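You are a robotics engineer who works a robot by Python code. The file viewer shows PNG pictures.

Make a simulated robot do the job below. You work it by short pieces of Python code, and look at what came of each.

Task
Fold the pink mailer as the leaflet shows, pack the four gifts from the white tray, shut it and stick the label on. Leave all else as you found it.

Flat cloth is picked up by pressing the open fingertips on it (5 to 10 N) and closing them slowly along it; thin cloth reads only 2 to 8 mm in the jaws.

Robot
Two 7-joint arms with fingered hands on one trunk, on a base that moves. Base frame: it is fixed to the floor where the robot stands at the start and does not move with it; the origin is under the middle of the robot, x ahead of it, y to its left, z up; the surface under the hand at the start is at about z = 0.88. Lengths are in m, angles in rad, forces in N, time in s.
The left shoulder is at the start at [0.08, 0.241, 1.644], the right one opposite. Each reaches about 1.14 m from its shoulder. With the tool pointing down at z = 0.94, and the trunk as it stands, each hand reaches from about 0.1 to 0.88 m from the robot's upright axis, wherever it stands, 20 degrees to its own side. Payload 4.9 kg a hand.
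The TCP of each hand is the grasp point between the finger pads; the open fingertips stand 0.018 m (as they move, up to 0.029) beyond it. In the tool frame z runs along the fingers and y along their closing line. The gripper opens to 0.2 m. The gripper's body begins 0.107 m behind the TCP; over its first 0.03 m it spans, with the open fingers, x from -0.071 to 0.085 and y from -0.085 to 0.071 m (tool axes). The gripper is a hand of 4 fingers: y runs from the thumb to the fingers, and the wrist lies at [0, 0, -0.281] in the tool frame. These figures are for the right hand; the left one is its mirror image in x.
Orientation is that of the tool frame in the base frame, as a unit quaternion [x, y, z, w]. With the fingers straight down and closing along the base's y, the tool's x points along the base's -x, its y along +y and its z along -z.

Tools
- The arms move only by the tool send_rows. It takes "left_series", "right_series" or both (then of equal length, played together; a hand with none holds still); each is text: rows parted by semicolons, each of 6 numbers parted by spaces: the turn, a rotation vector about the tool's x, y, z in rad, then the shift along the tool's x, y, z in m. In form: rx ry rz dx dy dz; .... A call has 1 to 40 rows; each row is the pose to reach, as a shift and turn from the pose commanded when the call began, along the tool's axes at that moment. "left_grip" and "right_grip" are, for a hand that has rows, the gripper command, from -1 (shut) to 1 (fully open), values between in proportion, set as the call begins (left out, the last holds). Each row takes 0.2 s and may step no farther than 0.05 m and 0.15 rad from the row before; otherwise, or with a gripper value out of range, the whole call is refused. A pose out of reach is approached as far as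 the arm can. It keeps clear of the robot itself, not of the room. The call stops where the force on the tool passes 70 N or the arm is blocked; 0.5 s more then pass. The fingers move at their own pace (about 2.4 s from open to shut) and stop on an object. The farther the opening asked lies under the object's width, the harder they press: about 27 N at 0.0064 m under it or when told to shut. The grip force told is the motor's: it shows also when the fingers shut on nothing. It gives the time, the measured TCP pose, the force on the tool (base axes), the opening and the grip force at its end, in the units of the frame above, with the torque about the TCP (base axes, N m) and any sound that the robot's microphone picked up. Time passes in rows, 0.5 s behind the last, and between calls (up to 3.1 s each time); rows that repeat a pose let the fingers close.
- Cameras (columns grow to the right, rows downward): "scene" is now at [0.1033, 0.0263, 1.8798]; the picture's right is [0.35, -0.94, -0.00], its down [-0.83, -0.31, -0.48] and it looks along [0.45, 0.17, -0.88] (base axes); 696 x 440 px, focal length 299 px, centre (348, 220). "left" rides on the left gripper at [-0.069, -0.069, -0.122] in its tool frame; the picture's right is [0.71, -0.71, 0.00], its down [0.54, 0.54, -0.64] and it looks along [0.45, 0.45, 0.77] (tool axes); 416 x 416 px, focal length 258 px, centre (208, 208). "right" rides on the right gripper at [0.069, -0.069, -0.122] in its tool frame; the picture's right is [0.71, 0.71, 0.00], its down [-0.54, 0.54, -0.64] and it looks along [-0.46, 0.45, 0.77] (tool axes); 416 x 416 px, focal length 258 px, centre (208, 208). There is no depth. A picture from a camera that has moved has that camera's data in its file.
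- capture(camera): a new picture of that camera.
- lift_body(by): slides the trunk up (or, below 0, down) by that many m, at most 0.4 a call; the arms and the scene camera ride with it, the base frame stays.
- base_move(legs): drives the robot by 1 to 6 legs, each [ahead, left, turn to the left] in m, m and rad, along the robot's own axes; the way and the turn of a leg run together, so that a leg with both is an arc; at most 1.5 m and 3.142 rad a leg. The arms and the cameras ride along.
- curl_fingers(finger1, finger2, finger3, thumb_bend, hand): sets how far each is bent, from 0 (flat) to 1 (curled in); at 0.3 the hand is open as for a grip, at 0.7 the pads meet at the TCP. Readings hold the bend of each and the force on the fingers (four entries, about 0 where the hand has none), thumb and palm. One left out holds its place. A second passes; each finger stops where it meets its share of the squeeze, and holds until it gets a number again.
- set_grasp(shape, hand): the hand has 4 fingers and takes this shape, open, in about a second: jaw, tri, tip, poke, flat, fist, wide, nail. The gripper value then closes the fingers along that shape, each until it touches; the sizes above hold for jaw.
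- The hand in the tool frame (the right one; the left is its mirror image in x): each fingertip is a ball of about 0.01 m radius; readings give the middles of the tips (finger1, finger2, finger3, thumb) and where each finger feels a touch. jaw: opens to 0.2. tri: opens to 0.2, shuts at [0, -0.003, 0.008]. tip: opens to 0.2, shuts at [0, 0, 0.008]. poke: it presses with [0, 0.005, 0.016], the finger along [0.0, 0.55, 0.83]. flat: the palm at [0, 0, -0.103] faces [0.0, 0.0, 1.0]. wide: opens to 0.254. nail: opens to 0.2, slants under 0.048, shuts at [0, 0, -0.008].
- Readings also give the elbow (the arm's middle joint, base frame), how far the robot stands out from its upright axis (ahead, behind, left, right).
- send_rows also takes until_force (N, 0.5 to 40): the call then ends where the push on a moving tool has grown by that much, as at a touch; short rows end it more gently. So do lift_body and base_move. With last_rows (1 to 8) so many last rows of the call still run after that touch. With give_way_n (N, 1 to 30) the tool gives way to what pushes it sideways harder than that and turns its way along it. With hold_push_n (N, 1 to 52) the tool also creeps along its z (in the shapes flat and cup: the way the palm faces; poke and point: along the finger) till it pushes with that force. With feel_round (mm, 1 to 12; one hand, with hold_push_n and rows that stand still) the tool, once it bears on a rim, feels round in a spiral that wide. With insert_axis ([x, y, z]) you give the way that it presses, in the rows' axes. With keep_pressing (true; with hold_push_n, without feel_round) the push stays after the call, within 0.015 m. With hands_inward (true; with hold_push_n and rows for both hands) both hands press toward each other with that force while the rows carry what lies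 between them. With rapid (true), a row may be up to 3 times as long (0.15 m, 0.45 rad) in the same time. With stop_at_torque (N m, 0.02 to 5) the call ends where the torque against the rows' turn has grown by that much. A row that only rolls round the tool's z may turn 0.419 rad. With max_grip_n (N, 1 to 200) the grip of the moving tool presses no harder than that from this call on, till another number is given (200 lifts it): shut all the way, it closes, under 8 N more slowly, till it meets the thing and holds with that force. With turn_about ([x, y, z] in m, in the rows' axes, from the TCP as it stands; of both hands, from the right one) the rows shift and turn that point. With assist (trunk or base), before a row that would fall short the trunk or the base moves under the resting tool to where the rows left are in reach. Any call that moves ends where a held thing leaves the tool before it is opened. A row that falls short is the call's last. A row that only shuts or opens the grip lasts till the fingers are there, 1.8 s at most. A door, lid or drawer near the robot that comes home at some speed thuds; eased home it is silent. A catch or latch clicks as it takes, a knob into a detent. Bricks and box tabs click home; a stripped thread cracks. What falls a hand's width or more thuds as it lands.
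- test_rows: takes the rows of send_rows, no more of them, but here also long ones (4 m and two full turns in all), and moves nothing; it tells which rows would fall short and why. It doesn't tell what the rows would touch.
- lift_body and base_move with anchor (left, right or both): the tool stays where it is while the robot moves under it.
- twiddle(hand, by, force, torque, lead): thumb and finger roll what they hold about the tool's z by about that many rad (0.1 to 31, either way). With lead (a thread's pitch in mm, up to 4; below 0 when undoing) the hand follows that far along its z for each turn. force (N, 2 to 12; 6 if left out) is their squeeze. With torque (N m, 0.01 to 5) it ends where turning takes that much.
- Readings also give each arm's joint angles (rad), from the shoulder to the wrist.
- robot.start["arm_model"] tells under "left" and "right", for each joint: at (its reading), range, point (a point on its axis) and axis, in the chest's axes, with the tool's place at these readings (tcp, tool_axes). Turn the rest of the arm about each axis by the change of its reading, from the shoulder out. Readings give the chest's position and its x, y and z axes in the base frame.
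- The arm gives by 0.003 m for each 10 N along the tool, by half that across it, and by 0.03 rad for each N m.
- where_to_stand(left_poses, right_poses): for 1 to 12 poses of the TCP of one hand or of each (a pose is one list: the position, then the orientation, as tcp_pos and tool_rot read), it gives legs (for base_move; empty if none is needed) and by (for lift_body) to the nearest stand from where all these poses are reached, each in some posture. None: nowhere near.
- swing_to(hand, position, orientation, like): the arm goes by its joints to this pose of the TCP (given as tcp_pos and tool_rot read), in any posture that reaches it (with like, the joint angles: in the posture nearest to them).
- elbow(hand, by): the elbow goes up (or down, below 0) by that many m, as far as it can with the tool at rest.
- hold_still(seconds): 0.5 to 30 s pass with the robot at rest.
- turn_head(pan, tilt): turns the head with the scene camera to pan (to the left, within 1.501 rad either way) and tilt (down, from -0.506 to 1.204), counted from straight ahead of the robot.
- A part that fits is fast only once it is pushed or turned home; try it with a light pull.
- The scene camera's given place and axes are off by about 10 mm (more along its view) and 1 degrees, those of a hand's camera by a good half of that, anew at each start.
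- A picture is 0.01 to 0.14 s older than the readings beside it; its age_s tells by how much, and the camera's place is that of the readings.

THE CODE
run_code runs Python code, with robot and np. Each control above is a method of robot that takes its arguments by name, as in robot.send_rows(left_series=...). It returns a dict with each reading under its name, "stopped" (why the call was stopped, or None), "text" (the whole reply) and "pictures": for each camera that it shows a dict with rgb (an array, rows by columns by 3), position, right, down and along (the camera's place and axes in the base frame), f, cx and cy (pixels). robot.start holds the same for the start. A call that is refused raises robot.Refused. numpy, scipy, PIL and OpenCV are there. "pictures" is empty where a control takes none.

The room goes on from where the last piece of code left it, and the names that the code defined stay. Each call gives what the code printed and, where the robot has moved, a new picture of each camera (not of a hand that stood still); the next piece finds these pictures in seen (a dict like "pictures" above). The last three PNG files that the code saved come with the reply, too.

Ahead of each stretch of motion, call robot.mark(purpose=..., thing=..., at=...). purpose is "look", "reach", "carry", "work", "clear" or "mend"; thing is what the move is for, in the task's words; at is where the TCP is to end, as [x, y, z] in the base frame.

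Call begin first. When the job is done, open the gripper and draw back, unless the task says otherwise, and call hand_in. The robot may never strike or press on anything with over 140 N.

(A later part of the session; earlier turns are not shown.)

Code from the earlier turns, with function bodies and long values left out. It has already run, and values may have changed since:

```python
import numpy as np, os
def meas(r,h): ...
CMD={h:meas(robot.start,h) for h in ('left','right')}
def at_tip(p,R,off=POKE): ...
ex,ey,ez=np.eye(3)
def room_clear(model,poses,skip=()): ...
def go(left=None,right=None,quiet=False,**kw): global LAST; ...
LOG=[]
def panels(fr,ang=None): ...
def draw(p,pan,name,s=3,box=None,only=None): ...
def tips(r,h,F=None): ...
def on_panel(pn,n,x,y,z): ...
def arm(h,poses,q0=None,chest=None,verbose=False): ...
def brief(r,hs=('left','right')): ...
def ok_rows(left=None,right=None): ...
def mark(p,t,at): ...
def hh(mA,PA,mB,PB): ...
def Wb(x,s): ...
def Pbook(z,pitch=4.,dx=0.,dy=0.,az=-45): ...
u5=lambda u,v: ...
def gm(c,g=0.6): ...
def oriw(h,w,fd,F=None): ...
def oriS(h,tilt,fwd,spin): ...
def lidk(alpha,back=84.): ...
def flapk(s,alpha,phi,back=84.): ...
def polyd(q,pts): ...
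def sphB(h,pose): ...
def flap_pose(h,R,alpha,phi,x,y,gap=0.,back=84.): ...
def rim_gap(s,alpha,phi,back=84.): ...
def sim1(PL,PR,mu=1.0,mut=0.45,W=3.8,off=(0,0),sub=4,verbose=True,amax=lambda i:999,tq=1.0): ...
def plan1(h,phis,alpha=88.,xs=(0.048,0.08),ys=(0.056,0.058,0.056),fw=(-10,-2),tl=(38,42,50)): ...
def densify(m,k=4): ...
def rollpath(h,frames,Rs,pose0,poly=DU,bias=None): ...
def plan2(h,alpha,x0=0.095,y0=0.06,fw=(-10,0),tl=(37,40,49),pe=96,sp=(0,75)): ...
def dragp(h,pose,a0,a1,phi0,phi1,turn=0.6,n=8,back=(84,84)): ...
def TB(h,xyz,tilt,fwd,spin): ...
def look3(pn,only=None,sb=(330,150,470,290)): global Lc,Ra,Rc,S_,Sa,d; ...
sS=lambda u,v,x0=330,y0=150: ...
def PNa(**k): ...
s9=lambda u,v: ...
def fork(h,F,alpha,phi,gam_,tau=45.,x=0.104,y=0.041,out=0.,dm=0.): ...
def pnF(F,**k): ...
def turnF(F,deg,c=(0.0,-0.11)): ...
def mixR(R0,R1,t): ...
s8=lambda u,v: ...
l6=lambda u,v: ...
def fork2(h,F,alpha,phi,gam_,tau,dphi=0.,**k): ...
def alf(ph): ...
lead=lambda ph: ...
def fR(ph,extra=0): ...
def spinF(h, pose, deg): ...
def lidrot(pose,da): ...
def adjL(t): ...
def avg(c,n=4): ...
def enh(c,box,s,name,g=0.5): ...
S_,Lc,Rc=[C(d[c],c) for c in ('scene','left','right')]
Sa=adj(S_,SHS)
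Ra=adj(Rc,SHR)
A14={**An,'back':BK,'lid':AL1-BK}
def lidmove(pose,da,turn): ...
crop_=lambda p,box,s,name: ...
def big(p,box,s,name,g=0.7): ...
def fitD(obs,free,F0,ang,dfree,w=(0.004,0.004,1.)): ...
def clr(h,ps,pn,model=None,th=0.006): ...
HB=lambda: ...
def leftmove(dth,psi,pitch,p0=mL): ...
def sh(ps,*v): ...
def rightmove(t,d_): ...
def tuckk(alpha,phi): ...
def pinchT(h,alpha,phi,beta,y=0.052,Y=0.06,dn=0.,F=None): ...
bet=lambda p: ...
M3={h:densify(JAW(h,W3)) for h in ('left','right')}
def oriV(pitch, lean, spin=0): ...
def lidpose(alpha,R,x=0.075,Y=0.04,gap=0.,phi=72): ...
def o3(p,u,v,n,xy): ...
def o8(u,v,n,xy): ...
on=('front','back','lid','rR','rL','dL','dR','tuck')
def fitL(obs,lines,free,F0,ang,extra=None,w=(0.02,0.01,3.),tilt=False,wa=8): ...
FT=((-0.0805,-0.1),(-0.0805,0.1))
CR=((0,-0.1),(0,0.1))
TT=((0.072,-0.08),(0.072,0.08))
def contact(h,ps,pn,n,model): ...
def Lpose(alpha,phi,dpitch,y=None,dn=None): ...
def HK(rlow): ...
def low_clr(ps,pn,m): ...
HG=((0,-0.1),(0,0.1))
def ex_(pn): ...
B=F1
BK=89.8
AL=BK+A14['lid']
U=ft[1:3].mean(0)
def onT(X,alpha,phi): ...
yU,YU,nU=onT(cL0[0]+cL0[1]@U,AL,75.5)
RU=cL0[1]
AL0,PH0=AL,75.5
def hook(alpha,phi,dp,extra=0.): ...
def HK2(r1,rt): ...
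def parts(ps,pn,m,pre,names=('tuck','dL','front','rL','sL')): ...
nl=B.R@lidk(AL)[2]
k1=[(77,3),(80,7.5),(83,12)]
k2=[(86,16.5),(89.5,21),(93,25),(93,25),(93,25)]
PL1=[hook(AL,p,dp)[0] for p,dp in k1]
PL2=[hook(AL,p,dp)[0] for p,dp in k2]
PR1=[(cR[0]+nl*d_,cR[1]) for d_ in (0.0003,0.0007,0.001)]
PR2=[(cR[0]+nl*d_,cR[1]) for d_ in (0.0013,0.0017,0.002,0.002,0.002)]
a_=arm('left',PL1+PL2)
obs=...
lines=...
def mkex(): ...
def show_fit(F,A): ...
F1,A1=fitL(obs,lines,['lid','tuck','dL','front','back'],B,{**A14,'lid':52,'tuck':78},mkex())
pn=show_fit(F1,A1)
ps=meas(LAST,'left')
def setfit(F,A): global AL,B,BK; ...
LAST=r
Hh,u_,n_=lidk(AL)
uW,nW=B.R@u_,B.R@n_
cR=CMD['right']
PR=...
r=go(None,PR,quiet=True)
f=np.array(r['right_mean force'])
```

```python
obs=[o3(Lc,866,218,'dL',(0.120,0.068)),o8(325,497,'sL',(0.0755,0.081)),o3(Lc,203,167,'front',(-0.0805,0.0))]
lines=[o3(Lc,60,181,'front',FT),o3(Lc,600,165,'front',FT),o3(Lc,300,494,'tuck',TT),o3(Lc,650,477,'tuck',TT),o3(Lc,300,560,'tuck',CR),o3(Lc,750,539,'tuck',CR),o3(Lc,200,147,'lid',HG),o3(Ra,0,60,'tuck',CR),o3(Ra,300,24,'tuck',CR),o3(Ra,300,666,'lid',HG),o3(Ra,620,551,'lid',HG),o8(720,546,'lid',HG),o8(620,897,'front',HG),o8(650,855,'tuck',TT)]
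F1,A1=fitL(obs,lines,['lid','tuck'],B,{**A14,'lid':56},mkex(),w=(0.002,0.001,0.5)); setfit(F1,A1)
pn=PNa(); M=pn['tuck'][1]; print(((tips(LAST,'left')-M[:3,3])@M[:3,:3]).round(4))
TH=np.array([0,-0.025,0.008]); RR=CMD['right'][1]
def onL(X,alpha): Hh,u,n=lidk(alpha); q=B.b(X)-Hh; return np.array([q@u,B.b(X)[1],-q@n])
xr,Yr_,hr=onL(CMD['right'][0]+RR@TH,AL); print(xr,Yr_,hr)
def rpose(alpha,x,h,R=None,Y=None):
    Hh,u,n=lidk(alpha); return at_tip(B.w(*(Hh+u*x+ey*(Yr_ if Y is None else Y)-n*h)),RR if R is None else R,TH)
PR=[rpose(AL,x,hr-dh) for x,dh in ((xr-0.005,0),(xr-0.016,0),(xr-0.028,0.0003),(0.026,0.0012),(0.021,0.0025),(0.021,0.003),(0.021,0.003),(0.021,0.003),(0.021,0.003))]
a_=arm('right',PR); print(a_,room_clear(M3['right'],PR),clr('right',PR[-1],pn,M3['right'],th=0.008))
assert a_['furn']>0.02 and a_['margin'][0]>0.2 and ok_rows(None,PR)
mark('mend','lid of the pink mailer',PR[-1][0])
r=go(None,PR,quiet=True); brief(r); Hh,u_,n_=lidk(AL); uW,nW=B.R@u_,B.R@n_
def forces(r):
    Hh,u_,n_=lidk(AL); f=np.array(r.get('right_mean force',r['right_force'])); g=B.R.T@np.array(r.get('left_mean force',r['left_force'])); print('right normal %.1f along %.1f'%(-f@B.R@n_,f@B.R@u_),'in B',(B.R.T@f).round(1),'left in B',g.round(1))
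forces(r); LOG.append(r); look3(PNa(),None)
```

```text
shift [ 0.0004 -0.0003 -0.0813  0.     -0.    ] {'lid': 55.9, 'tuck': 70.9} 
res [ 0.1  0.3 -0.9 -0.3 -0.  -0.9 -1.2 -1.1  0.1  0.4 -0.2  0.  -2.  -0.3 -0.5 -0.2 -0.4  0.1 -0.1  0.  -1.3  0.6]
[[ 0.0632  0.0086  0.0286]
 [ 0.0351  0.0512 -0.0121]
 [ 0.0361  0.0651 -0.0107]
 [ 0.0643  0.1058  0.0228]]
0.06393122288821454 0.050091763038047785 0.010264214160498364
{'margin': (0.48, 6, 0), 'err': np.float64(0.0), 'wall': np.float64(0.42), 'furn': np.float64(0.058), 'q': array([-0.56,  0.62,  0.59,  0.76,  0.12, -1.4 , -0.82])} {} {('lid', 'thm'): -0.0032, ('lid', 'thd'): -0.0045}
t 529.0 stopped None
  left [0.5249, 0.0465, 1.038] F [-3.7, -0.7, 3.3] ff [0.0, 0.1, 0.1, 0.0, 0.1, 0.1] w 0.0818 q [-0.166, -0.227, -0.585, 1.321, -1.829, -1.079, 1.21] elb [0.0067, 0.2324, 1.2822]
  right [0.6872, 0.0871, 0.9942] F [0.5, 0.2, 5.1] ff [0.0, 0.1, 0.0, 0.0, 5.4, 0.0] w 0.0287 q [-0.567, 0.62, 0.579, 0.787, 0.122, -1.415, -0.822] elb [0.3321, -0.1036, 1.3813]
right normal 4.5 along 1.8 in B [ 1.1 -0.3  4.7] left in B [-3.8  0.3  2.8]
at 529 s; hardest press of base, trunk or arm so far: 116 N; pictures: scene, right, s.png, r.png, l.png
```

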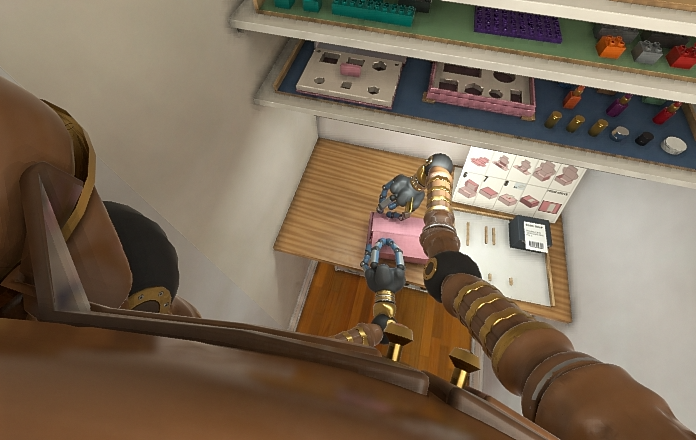

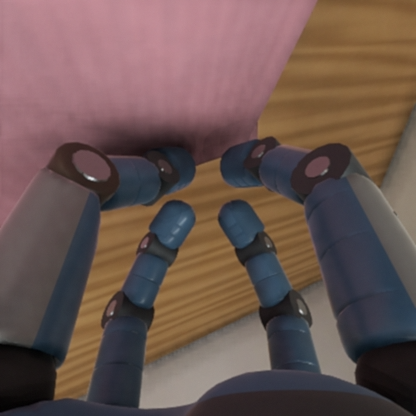

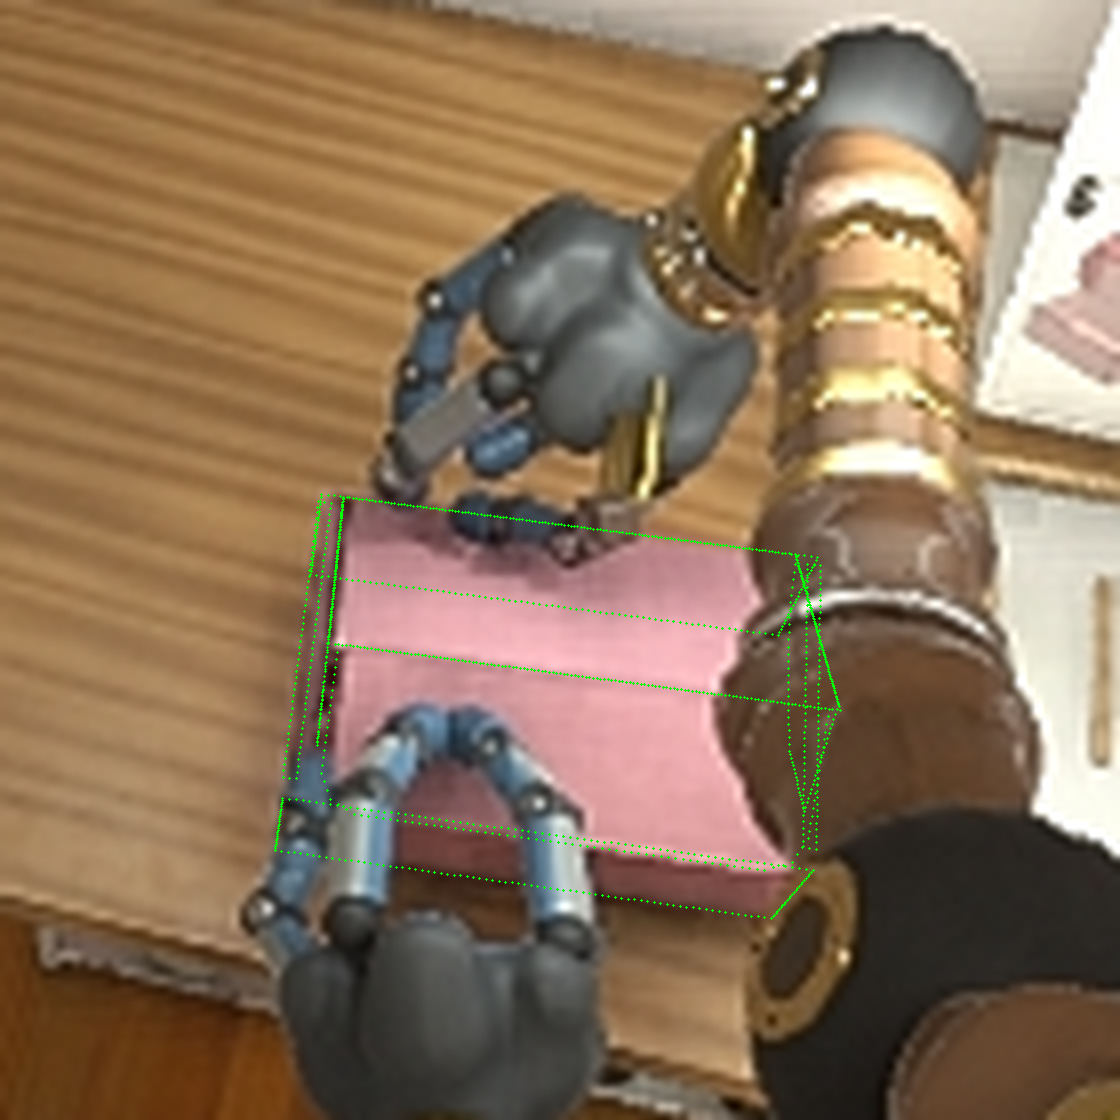

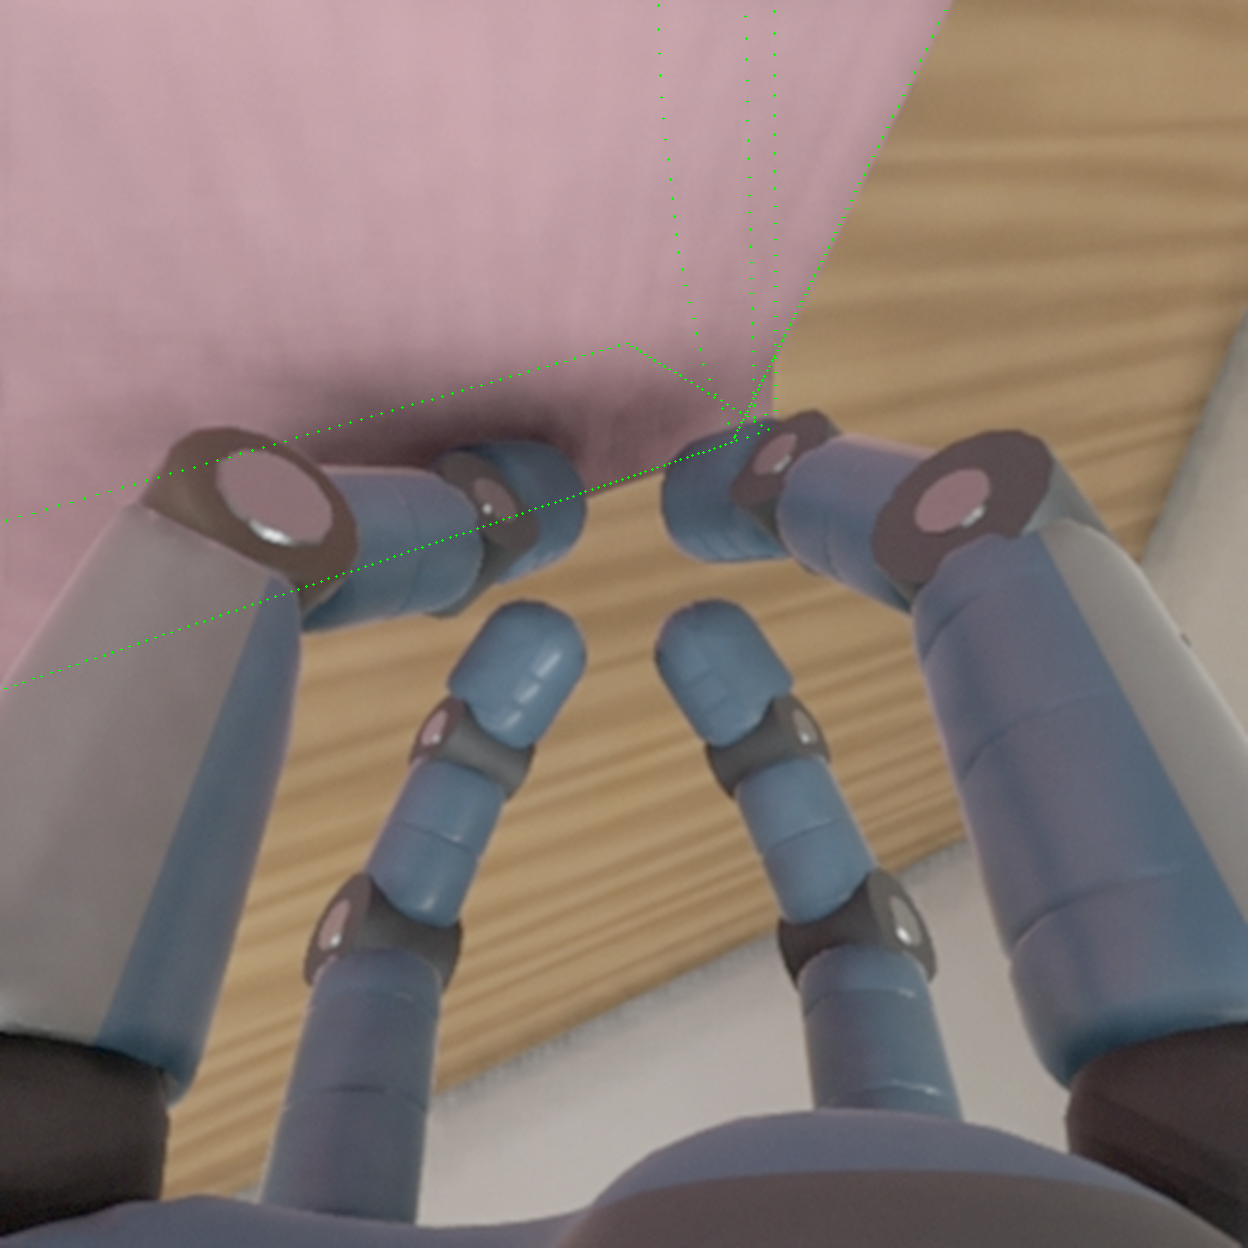

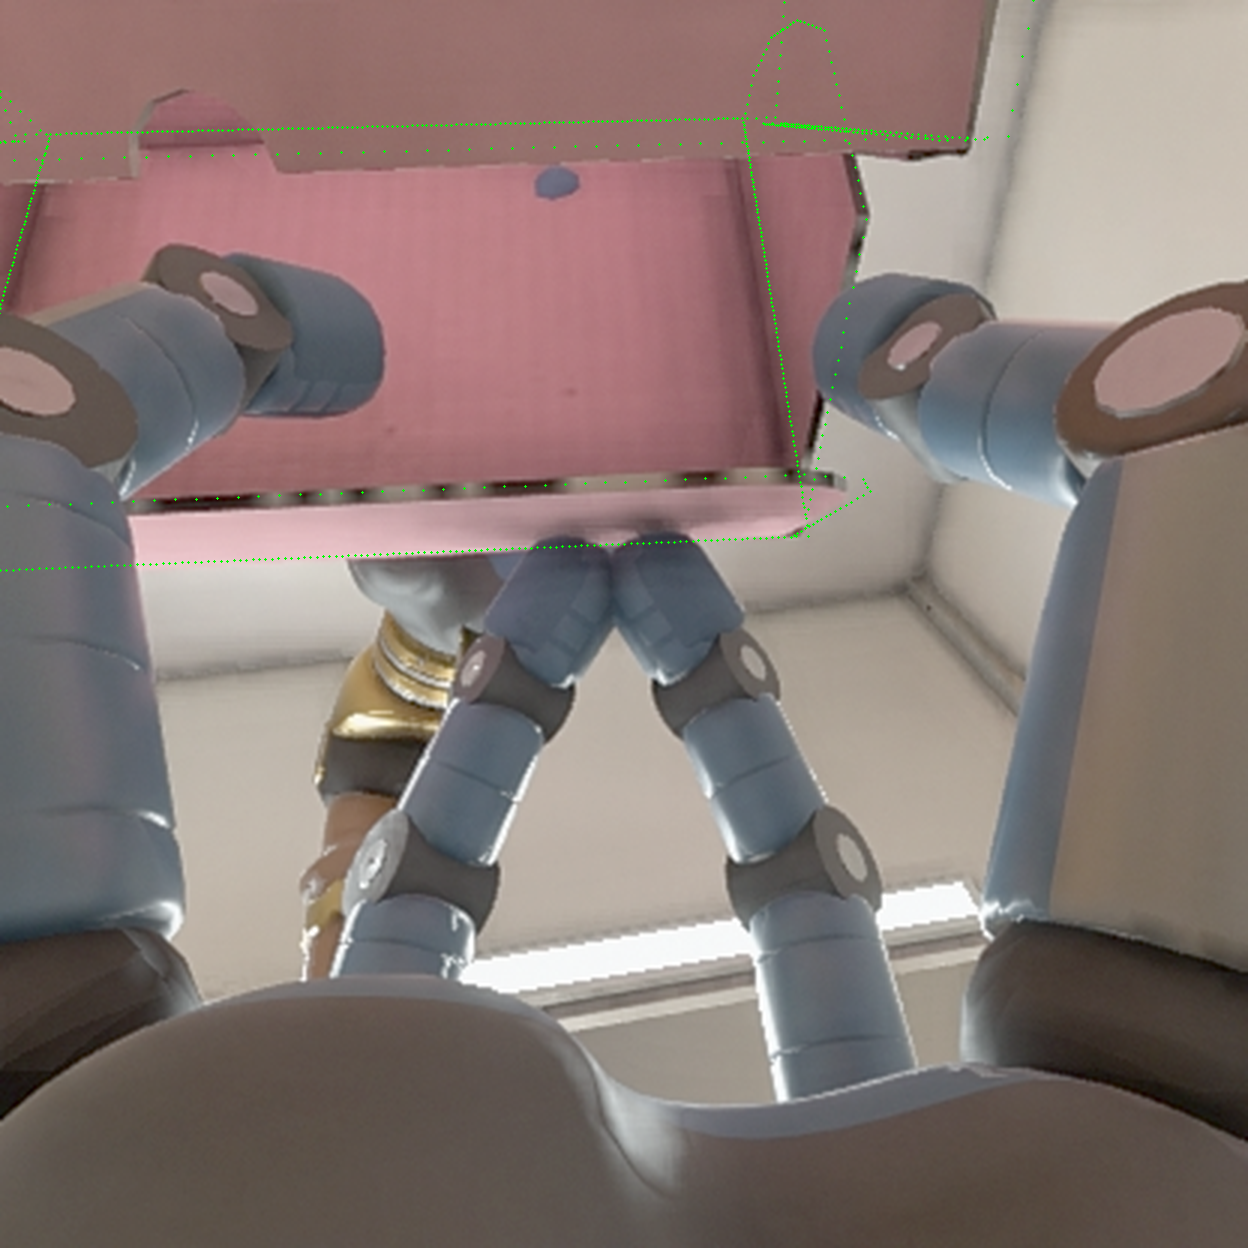

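```python
A14.update(tuck=70.5)
def hook_init(alpha,phi):
    global U,yU,YU,nU,RU,AL0,PH0
    U=np.array(LAST['left_fingertips'])[1:3].mean(0); c=CMD['left']; RU=c[1]; AL0,PH0=alpha,phi
    ym,_,nm=onT(meas(LAST,'left')[0]+meas(LAST,'left')[1]@U,alpha,phi); yU,YU,nU=onT(c[0]+c[1]@U,alpha,phi); print('measured',round(ym,4),round(nm,4),'cmd',round(yU,4),round(YU,4),round(nU,4),'pitch',np.degrees(np.arcsin(-RU[2,2])).round(1))
hook_init(AL,70.5); print(AL)
for r1,rt in ((0.07,0.067),(0.085,0.067),(0.085,0.08)):
    m=HK2(r1,rt); print(r1,rt)
    for al_,ph_,dp in ((AL,70.5,0),(AL,80,7),(AL,88,14),(AL,96,21),(AL,104,27),(AL+4,104,29),(AL+8,104,30),(AL+12,104,30),(AL+16,103,30)):
        ps,y=hook(al_,ph_,dp); pn=PNa(lid=al_-BK,tuck=ph_); tip=B.b(on_panel(pn,'tuck',0.072,0,0))
        print('  e',round(180-al_),ph_,dp,'y',round(y,3),'tip',tip[[0,2]].round(3),'th',parts(ps,pn,m,'th'),'f1',parts(ps,pn,m,'f1'),'f2',parts(ps,pn,m,'f2',('front',)),room_clear(m,[ps]))
```

```text
measured 0.0355 -0.0113 cmd 0.0337 0.0559 -0.0102 pitch 6.0
144.68924380839928
0.07 0.067
  e 35 70.5 0 y 0.034 tip [-0.103  0.124] th (0.009, 'tuck') f1 (0.0075, 'tuck') f2 (0.0713, 'front') {}
  e 35 80 7 y 0.031 tip [-0.096  0.115] th (0.0015, 'tuck') f1 (-0.0003, 'tuck') f2 (0.068, 'front') {}
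  e 35 88 14 y 0.028 tip [-0.088  0.108] th (-0.0039, 'tuck') f1 (-0.0066, 'tuck') f2 (0.0663, 'front') {}
  e 35 96 21 y 0.026 tip [-0.08   0.103] th (-0.002, 'tuck') f1 (-0.0091, 'tuck') f2 (0.0656, 'front') {}
  e 35 104 27 y 0.024 tip [-0.071  0.099] th (0.0072, 'tuck') f1 (0.002, 'tuck') f2 (0.0655, 'front') {}
  e 31 104 29 y 0.023 tip [-0.072  0.088] th (0.0109, 'front') f1 (0.005, 'front') f2 (0.0555, 'front') {}
  e 27 104 30 y 0.022 tip [-0.072  0.078] th (0.0064, 'front') f1 (0.0013, 'front') f2 (0.0453, 'front') {}
  e 23 104 30 y 0.021 tip [-0.071  0.067] th (0.0053, 'front') f1 (0.003, 'front') f2 (0.0352, 'front') {}
  e 19 103 30 y 0.021 tip [-0.071  0.057] th (0.0085, 'front') f1 (0.0065, 'front') f2 (0.025, 'front') {}
0.085 0.067
  e 35 70.5 0 y 0.034 tip [-0.103  0.124] th (0.009, 'tuck') f1 (0.0035, 'front') f2 (0.0713, 'front') {}
  e 35 80 7 y 0.031 tip [-0.096  0.115] th (0.0015, 'tuck') f1 (0.0004, 'front') f2 (0.068, 'front') {}
  e 35 88 14 y 0.028 tip [-0.088  0.108] th (-0.0039, 'tuck') f1 (-0.0003, 'front') f2 (0.0663, 'front') {}
  e 35 96 21 y 0.026 tip [-0.08   0.103] th (-0.002, 'tuck') f1 (0.0006, 'tuck') f2 (0.0656, 'front') {}
  e 35 104 27 y 0.024 tip [-0.071  0.099] th (0.0072, 'tuck') f1 (0.0039, 'front') f2 (0.0655, 'front') {}
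  e 31 104 29 y 0.023 tip [-0.072  0.088] th (0.0109, 'front') f1 (0.0025, 'front') f2 (0.0555, 'front') {}
  e 27 104 30 y 0.022 tip [-0.072  0.078] th (0.0064, 'front') f1 (0.0058, 'front') f2 (0.0453, 'front') {}
  e 23 104 30 y 0.021 tip [-0.071  0.067] th (0.0053, 'front') f1 (0.0095, 'front') f2 (0.0352, 'front') {}
  e 19 103 30 y 0.021 tip [-0.071  0.057] th (0.0085, 'front') f1 (0.013, 'front') f2 (0.025, 'front') {}
0.085 0.08
  e 35 70.5 0 y 0.034 tip [-0.103  0.124] th (0.0085, 'front') f1 (0.0035, 'front') f2 (0.0713, 'front') {}
  e 35 80 7 y 0.031 tip [-0.096  0.115] th (0.0064, 'front') f1 (0.0004, 'front') f2 (0.068, 'front') {}
  e 35 88 14 y 0.028 tip [-0.088  0.108] th (0.0069, 'front') f1 (-0.0003, 'front') f2 (0.0663, 'front') {}
  e 35 96 21 y 0.026 tip [-0.08   0.103] th (0.009, 'front') f1 (0.0006, 'tuck') f2 (0.0656, 'front') {}
  e 35 104 27 y 0.024 tip [-0.071  0.099] th (0.0115, 'front') f1 (0.0039, 'front') f2 (0.0655, 'front') {}
  e 31 104 29 y 0.023 tip [-0.072  0.088] th (0.0086, 'front') f1 (0.0025, 'front') f2 (0.0555, 'front') {}
  e 27 104 30 y 0.022 tip [-0.072  0.078] th (0.0085, 'front') f1 (0.0058, 'front') f2 (0.0453, 'front') {}
  e 23 104 30 y 0.021 tip [-0.071  0.067] th (0.0113, 'front') f1 (0.0095, 'front') f2 (0.0352, 'front') {}
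  e 19 103 30 y 0.021 tip [-0.071  0.057] th (0.0148, 'front') f1 (0.013, 'front') f2 (0.025, 'front') {}
at 529 s; hardest press of base, trunk or arm so far: 116 N; pictures: none, as the robot has not moved
```

```python
m=HK2(0.086,0.079)
KS=[(70.5,2),(71,7),(72,13),(74,19),(77,24),(81,28),(86,30),(91,30),(96,30),(100.5,30),(103,30),(104,30)]
for ph_,dp in [(70.5,0)]+KS:
    ps,y=hook(AL,ph_,dp); pn=PNa(tuck=ph_); print(ph_,dp,'y',round(y,3),'th',parts(ps,pn,m,'th'),'f1',parts(ps,pn,m,'f1'),room_clear(m,[ps]))
PL=[hook(AL,p,dp,extra=0.002*(p-70.5)/33.5)[0] for p,dp in KS]; PL+=[PL[-1]]*3
PR=[rpose(AL,0.021+0.003*min(1,t*2),hr-0.003-0.005*t) for t in [(p-70.5)/33.5*0.8+0.2*min(1,dp/20) for p,dp in KS]]; PR+=[PR[-1]]*3
print(arm('left',PL),hh(m,PL,M3['right'],PR),ok_rows(PL,PR))
```

```text
70.5 0 y 0.034 th (0.0092, 'front') f1 (0.0028, 'front') {}
70.5 2 y 0.033 th (0.0097, 'front') f1 (0.003, 'front') {}
71 7 y 0.032 th (0.0115, 'front') f1 (0.0035, 'front') {}
72 13 y 0.031 th (0.0126, 'tuck') f1 (0.0059, 'front') {}
74 19 y 0.03 th (0.0101, 'tuck') f1 (0.0066, 'tuck') {}
77 24 y 0.029 th (0.008, 'tuck') f1 (0.004, 'tuck') {}
81 28 y 0.027 th (0.007, 'tuck') f1 (0.0022, 'tuck') {}
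86 30 y 0.026 th (0.0079, 'tuck') f1 (0.0013, 'tuck') {}
91 30 y 0.025 th (0.0095, 'tuck') f1 (0.0021, 'tuck') {}
96 30 y 0.025 th (0.0117, 'tuck') f1 (0.0043, 'tuck') {}
100.5 30 y 0.024 th (0.0142, 'tuck') f1 (0.0071, 'tuck') {}
103 30 y 0.023 th (0.0149, 'front') f1 (0.0069, 'front') {}
104 30 y 0.023 th (0.0146, 'front') f1 (0.0065, 'front') {}
{'margin': (0.86, 2, 3), 'err': np.float64(0.0), 'wall': np.float64(0.102), 'furn': np.float64(0.241), 'q': array([-0.05, -0.26, -0.57,  1.67, -1.01, -0.97,  0.41])} (0.039, 'f2m', 'cam', 11) True
at 529 s; hardest press of base, trunk or arm so far: 116 N; pictures: scene
```

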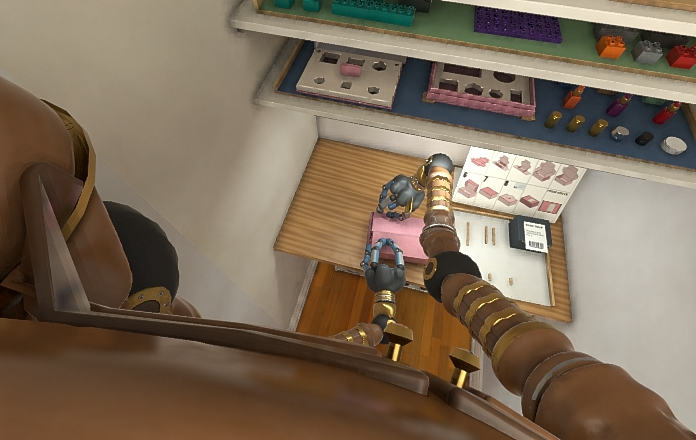

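```python
mark('work','tuck flap of the pink mailer',PL[-1][0])
r=robot.curl_fingers(hand='left',finger1=0.385,thumb_bend=0.425); LAST=r; print(r['left_bend'],r['left_finger forces'])
r=go(PL[:7]+[PL[6]]*2,PR[:7]+[PR[6]]*2,quiet=True); brief(r); forces(r); print(r['left_fingertips']); LOG.append(r); look3(PNa(tuck=86),None)
```

```text
[0.39, 0.73, 0.72, 0.43] [0.1, 0.0, 0.0, 0.1, 0.0, 0.0]
t 532.3 stopped None
  left [0.5351, 0.0469, 1.0381] F [-8.1, -0.6, 4.0] ff [0.9, 0.0, 0.0, 0.0, 0.0, 0.0] w 0.1055 q [-0.017, -0.293, -0.585, 1.716, -1.023, -0.962, 0.372] elb [-0.016, 0.2199, 1.2856]
  right [0.687, 0.0864, 0.9934] F [5.6, 2.2, 4.2] ff [0.0, 0.0, 0.0, 0.0, 7.6, 0.0] w 0.0301 q [-0.578, 0.604, 0.581, 0.817, 0.129, -1.421, -0.82] elb [0.3269, -0.1015, 1.3744]
right normal 7.1 along -2.5 in B [ 6.1 -0.1  4.4] left in B [-7.6  0.9  3.9]
[[-0.0906, 0.0002, 0.0088], [-0.0073, 0.0012, 0.0025], [0.0017, -0.0089, 0.004], [-0.0002, -0.0784, 0.0085]]
at 532 s; hardest press of base, trunk or arm so far: 116 N; pictures: scene, left, s.png, r.png, l.png
```

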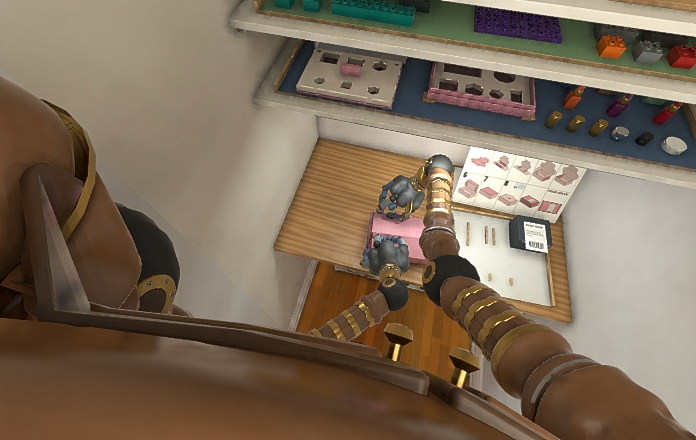

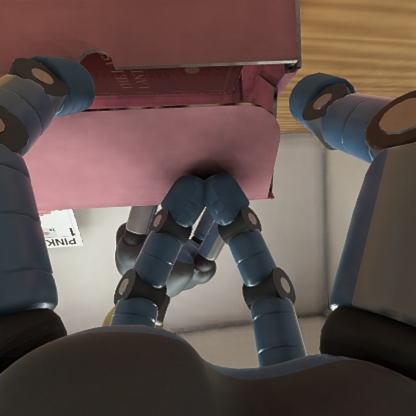

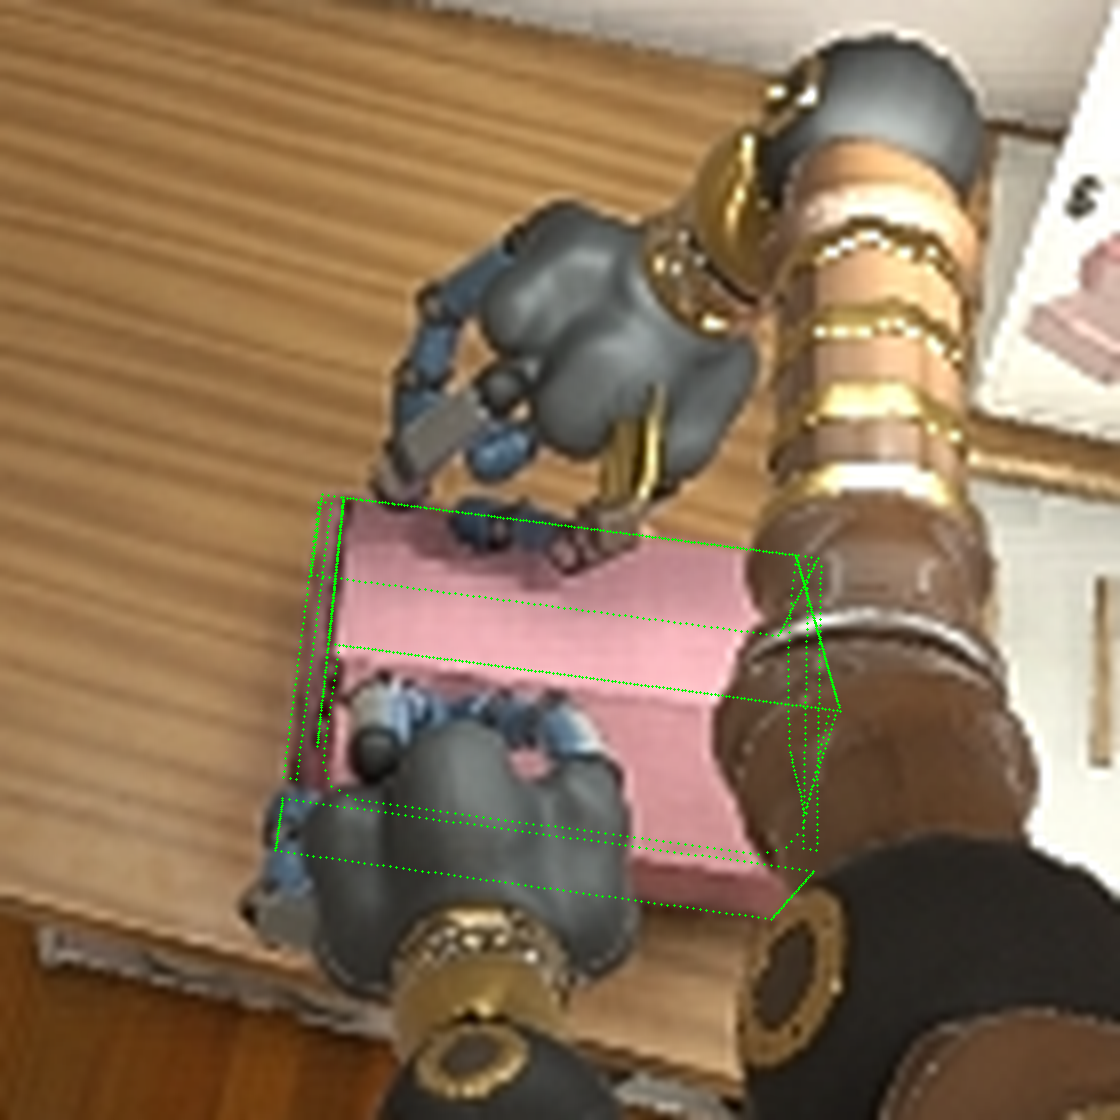

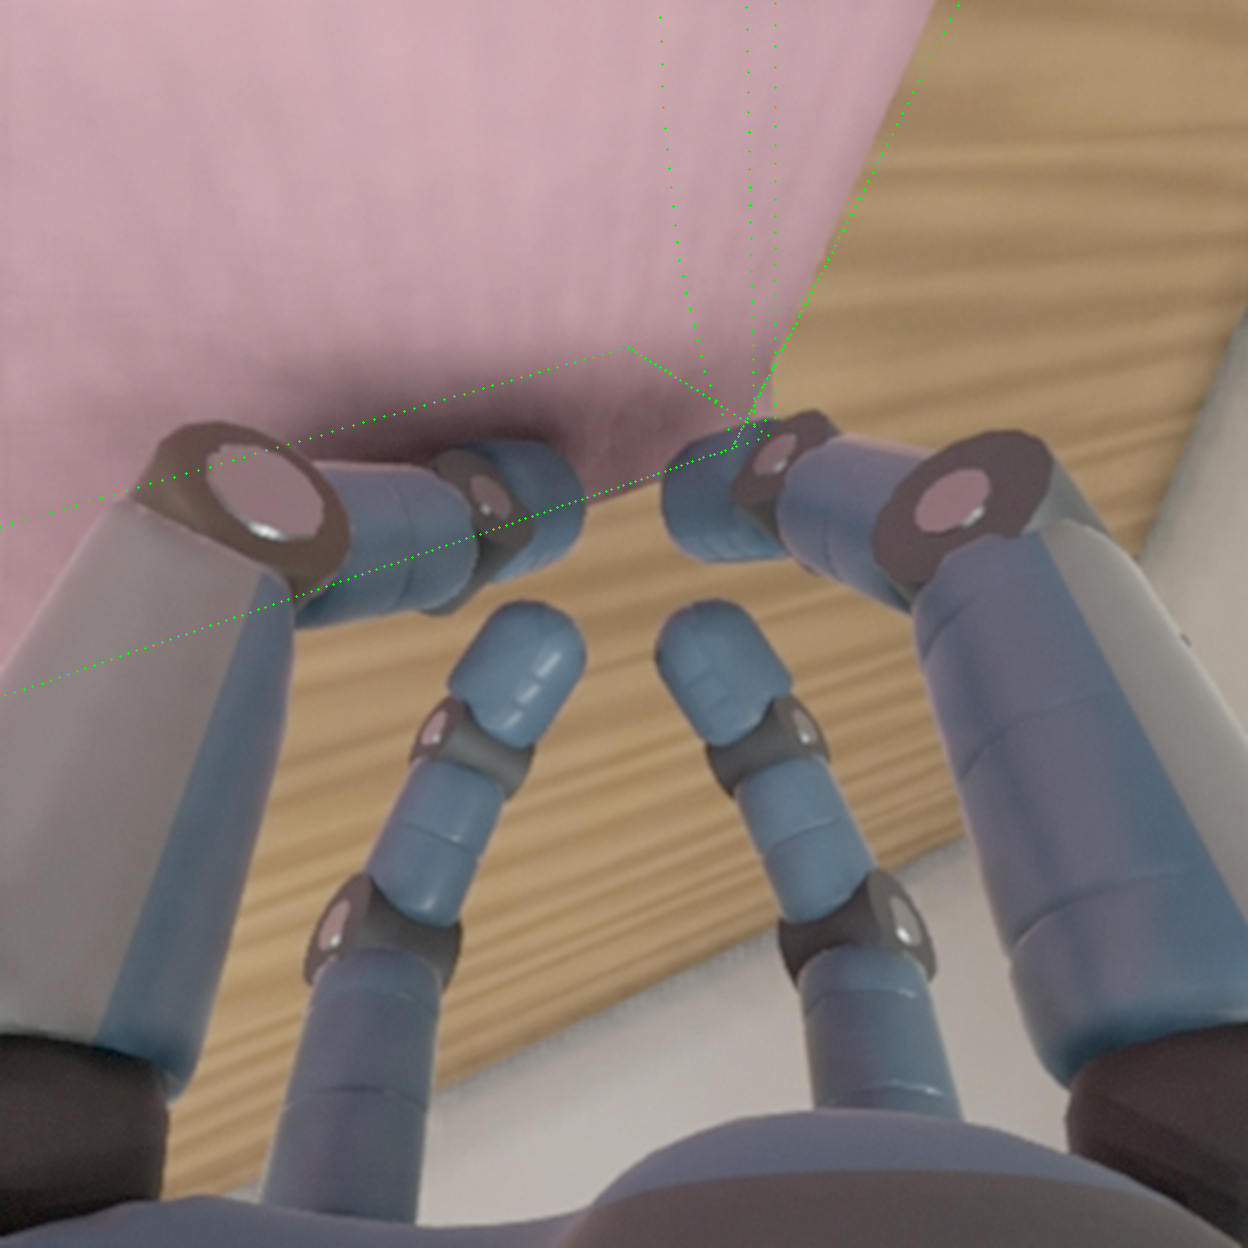

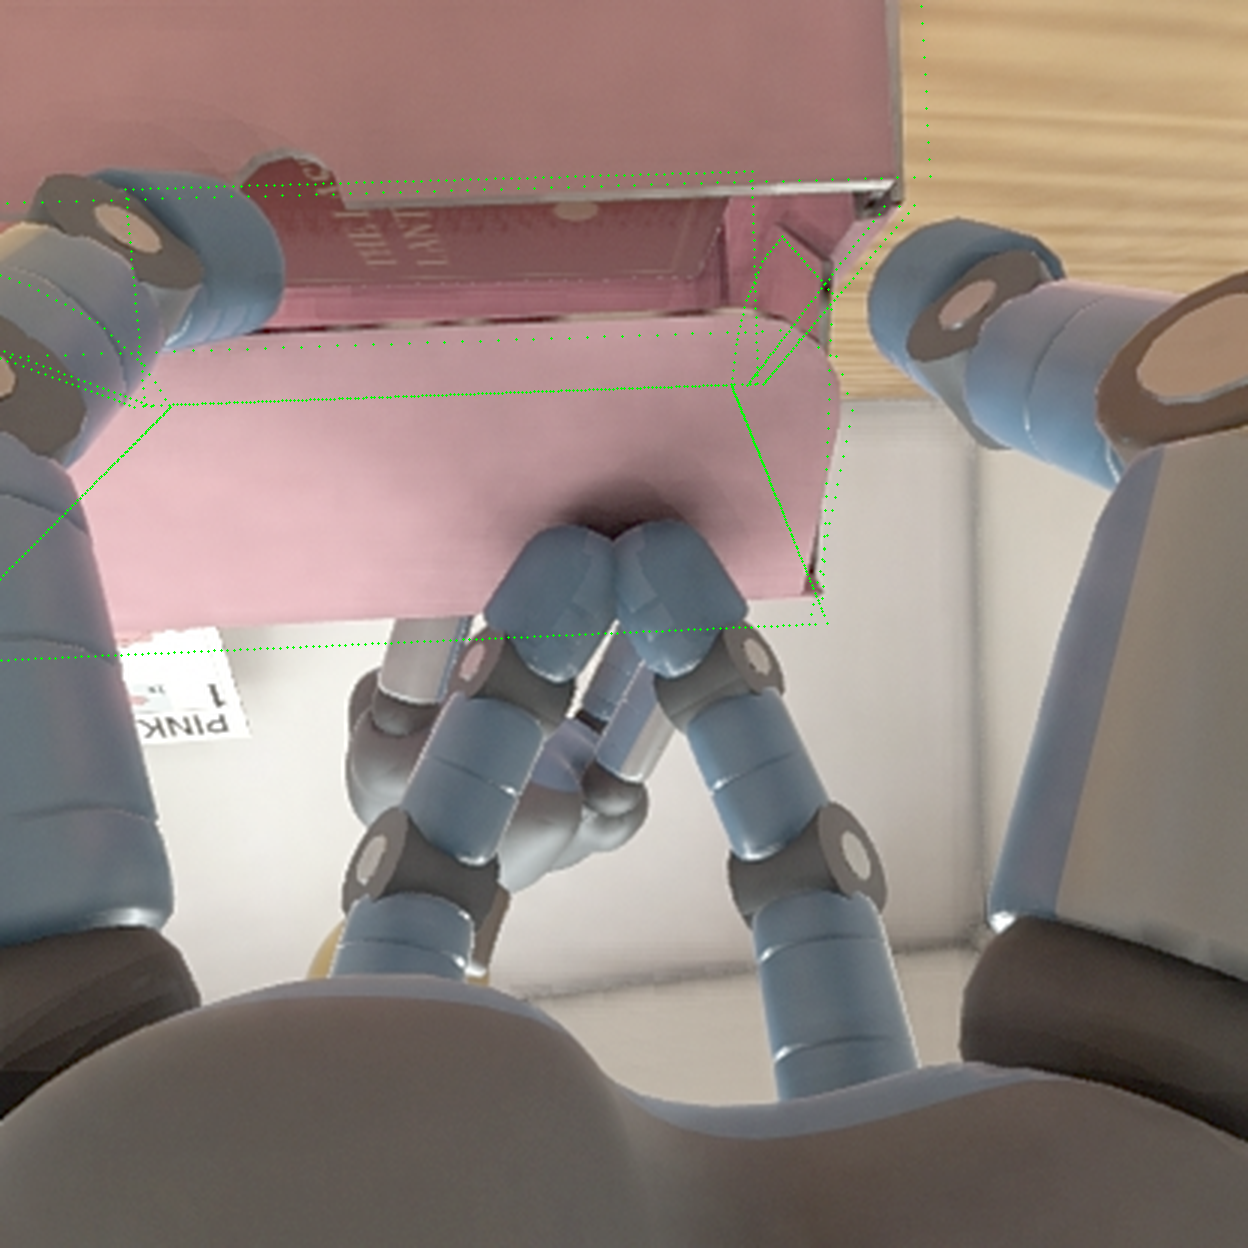

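```python
obs=[o3(Lc,818,594,'lid',(0.149,0.1075)),o8(325,497,'sL',(0.0755,0.081))]
lines=[o3(Lc,400,203,'front',FT),o3(Lc,800,187,'front',FT),o3(Lc,300,329,'tuck',TT),o3(Lc,650,314,'tuck',TT),o3(Lc,150,626,'tuck',CR),o3(Lc,780,593,'tuck',CR),o3(Ra,620,493,'lid',HG),o8(720,546,'lid',HG),o8(680,903,'front',HG),o8(700,866,'tuck',TT),o8(680,700,'tuck',CR),o8(345,655,'tuck',CR)]
F1,A1=fitL(obs,lines,['lid','tuck','front','back'],B,{**A14,'lid':59,'tuck':82},mkex(),w=(0.002,0.001,0.5)); pn=show_fit(F1,A1)
```

```text
shift [ 0.0004 -0.0007  0.0711 -0.     -0.    ] {'lid': 59.5, 'tuck': 74.8, 'front': 87.2, 'back': 88.2} 
res [ 1.2  0.4 -0.6 -0.2 -0.2  0.1  0.1  0.3  0.1  0.7 -0.2  0.5 -0.4 -0.4 -0.5 -0.6 -1.7  0.2]
left tips on tuck
 [[ 0.0823 -0.0064  0.008 ]
 [ 0.0247  0.0505 -0.0126]
 [ 0.0251  0.0641 -0.0116]
 [ 0.0735  0.1128  0.0004]]
right tips on lid
 [[ 0.0272  0.0823 -0.0222]
 [-0.0028  0.0796 -0.0392]
 [-0.0073  0.0464 -0.0237]
 [ 0.0229  0.0512 -0.0099]]
at 532 s; hardest press of base, trunk or arm so far: 116 N; pictures: s.png, r.png, l.png
```

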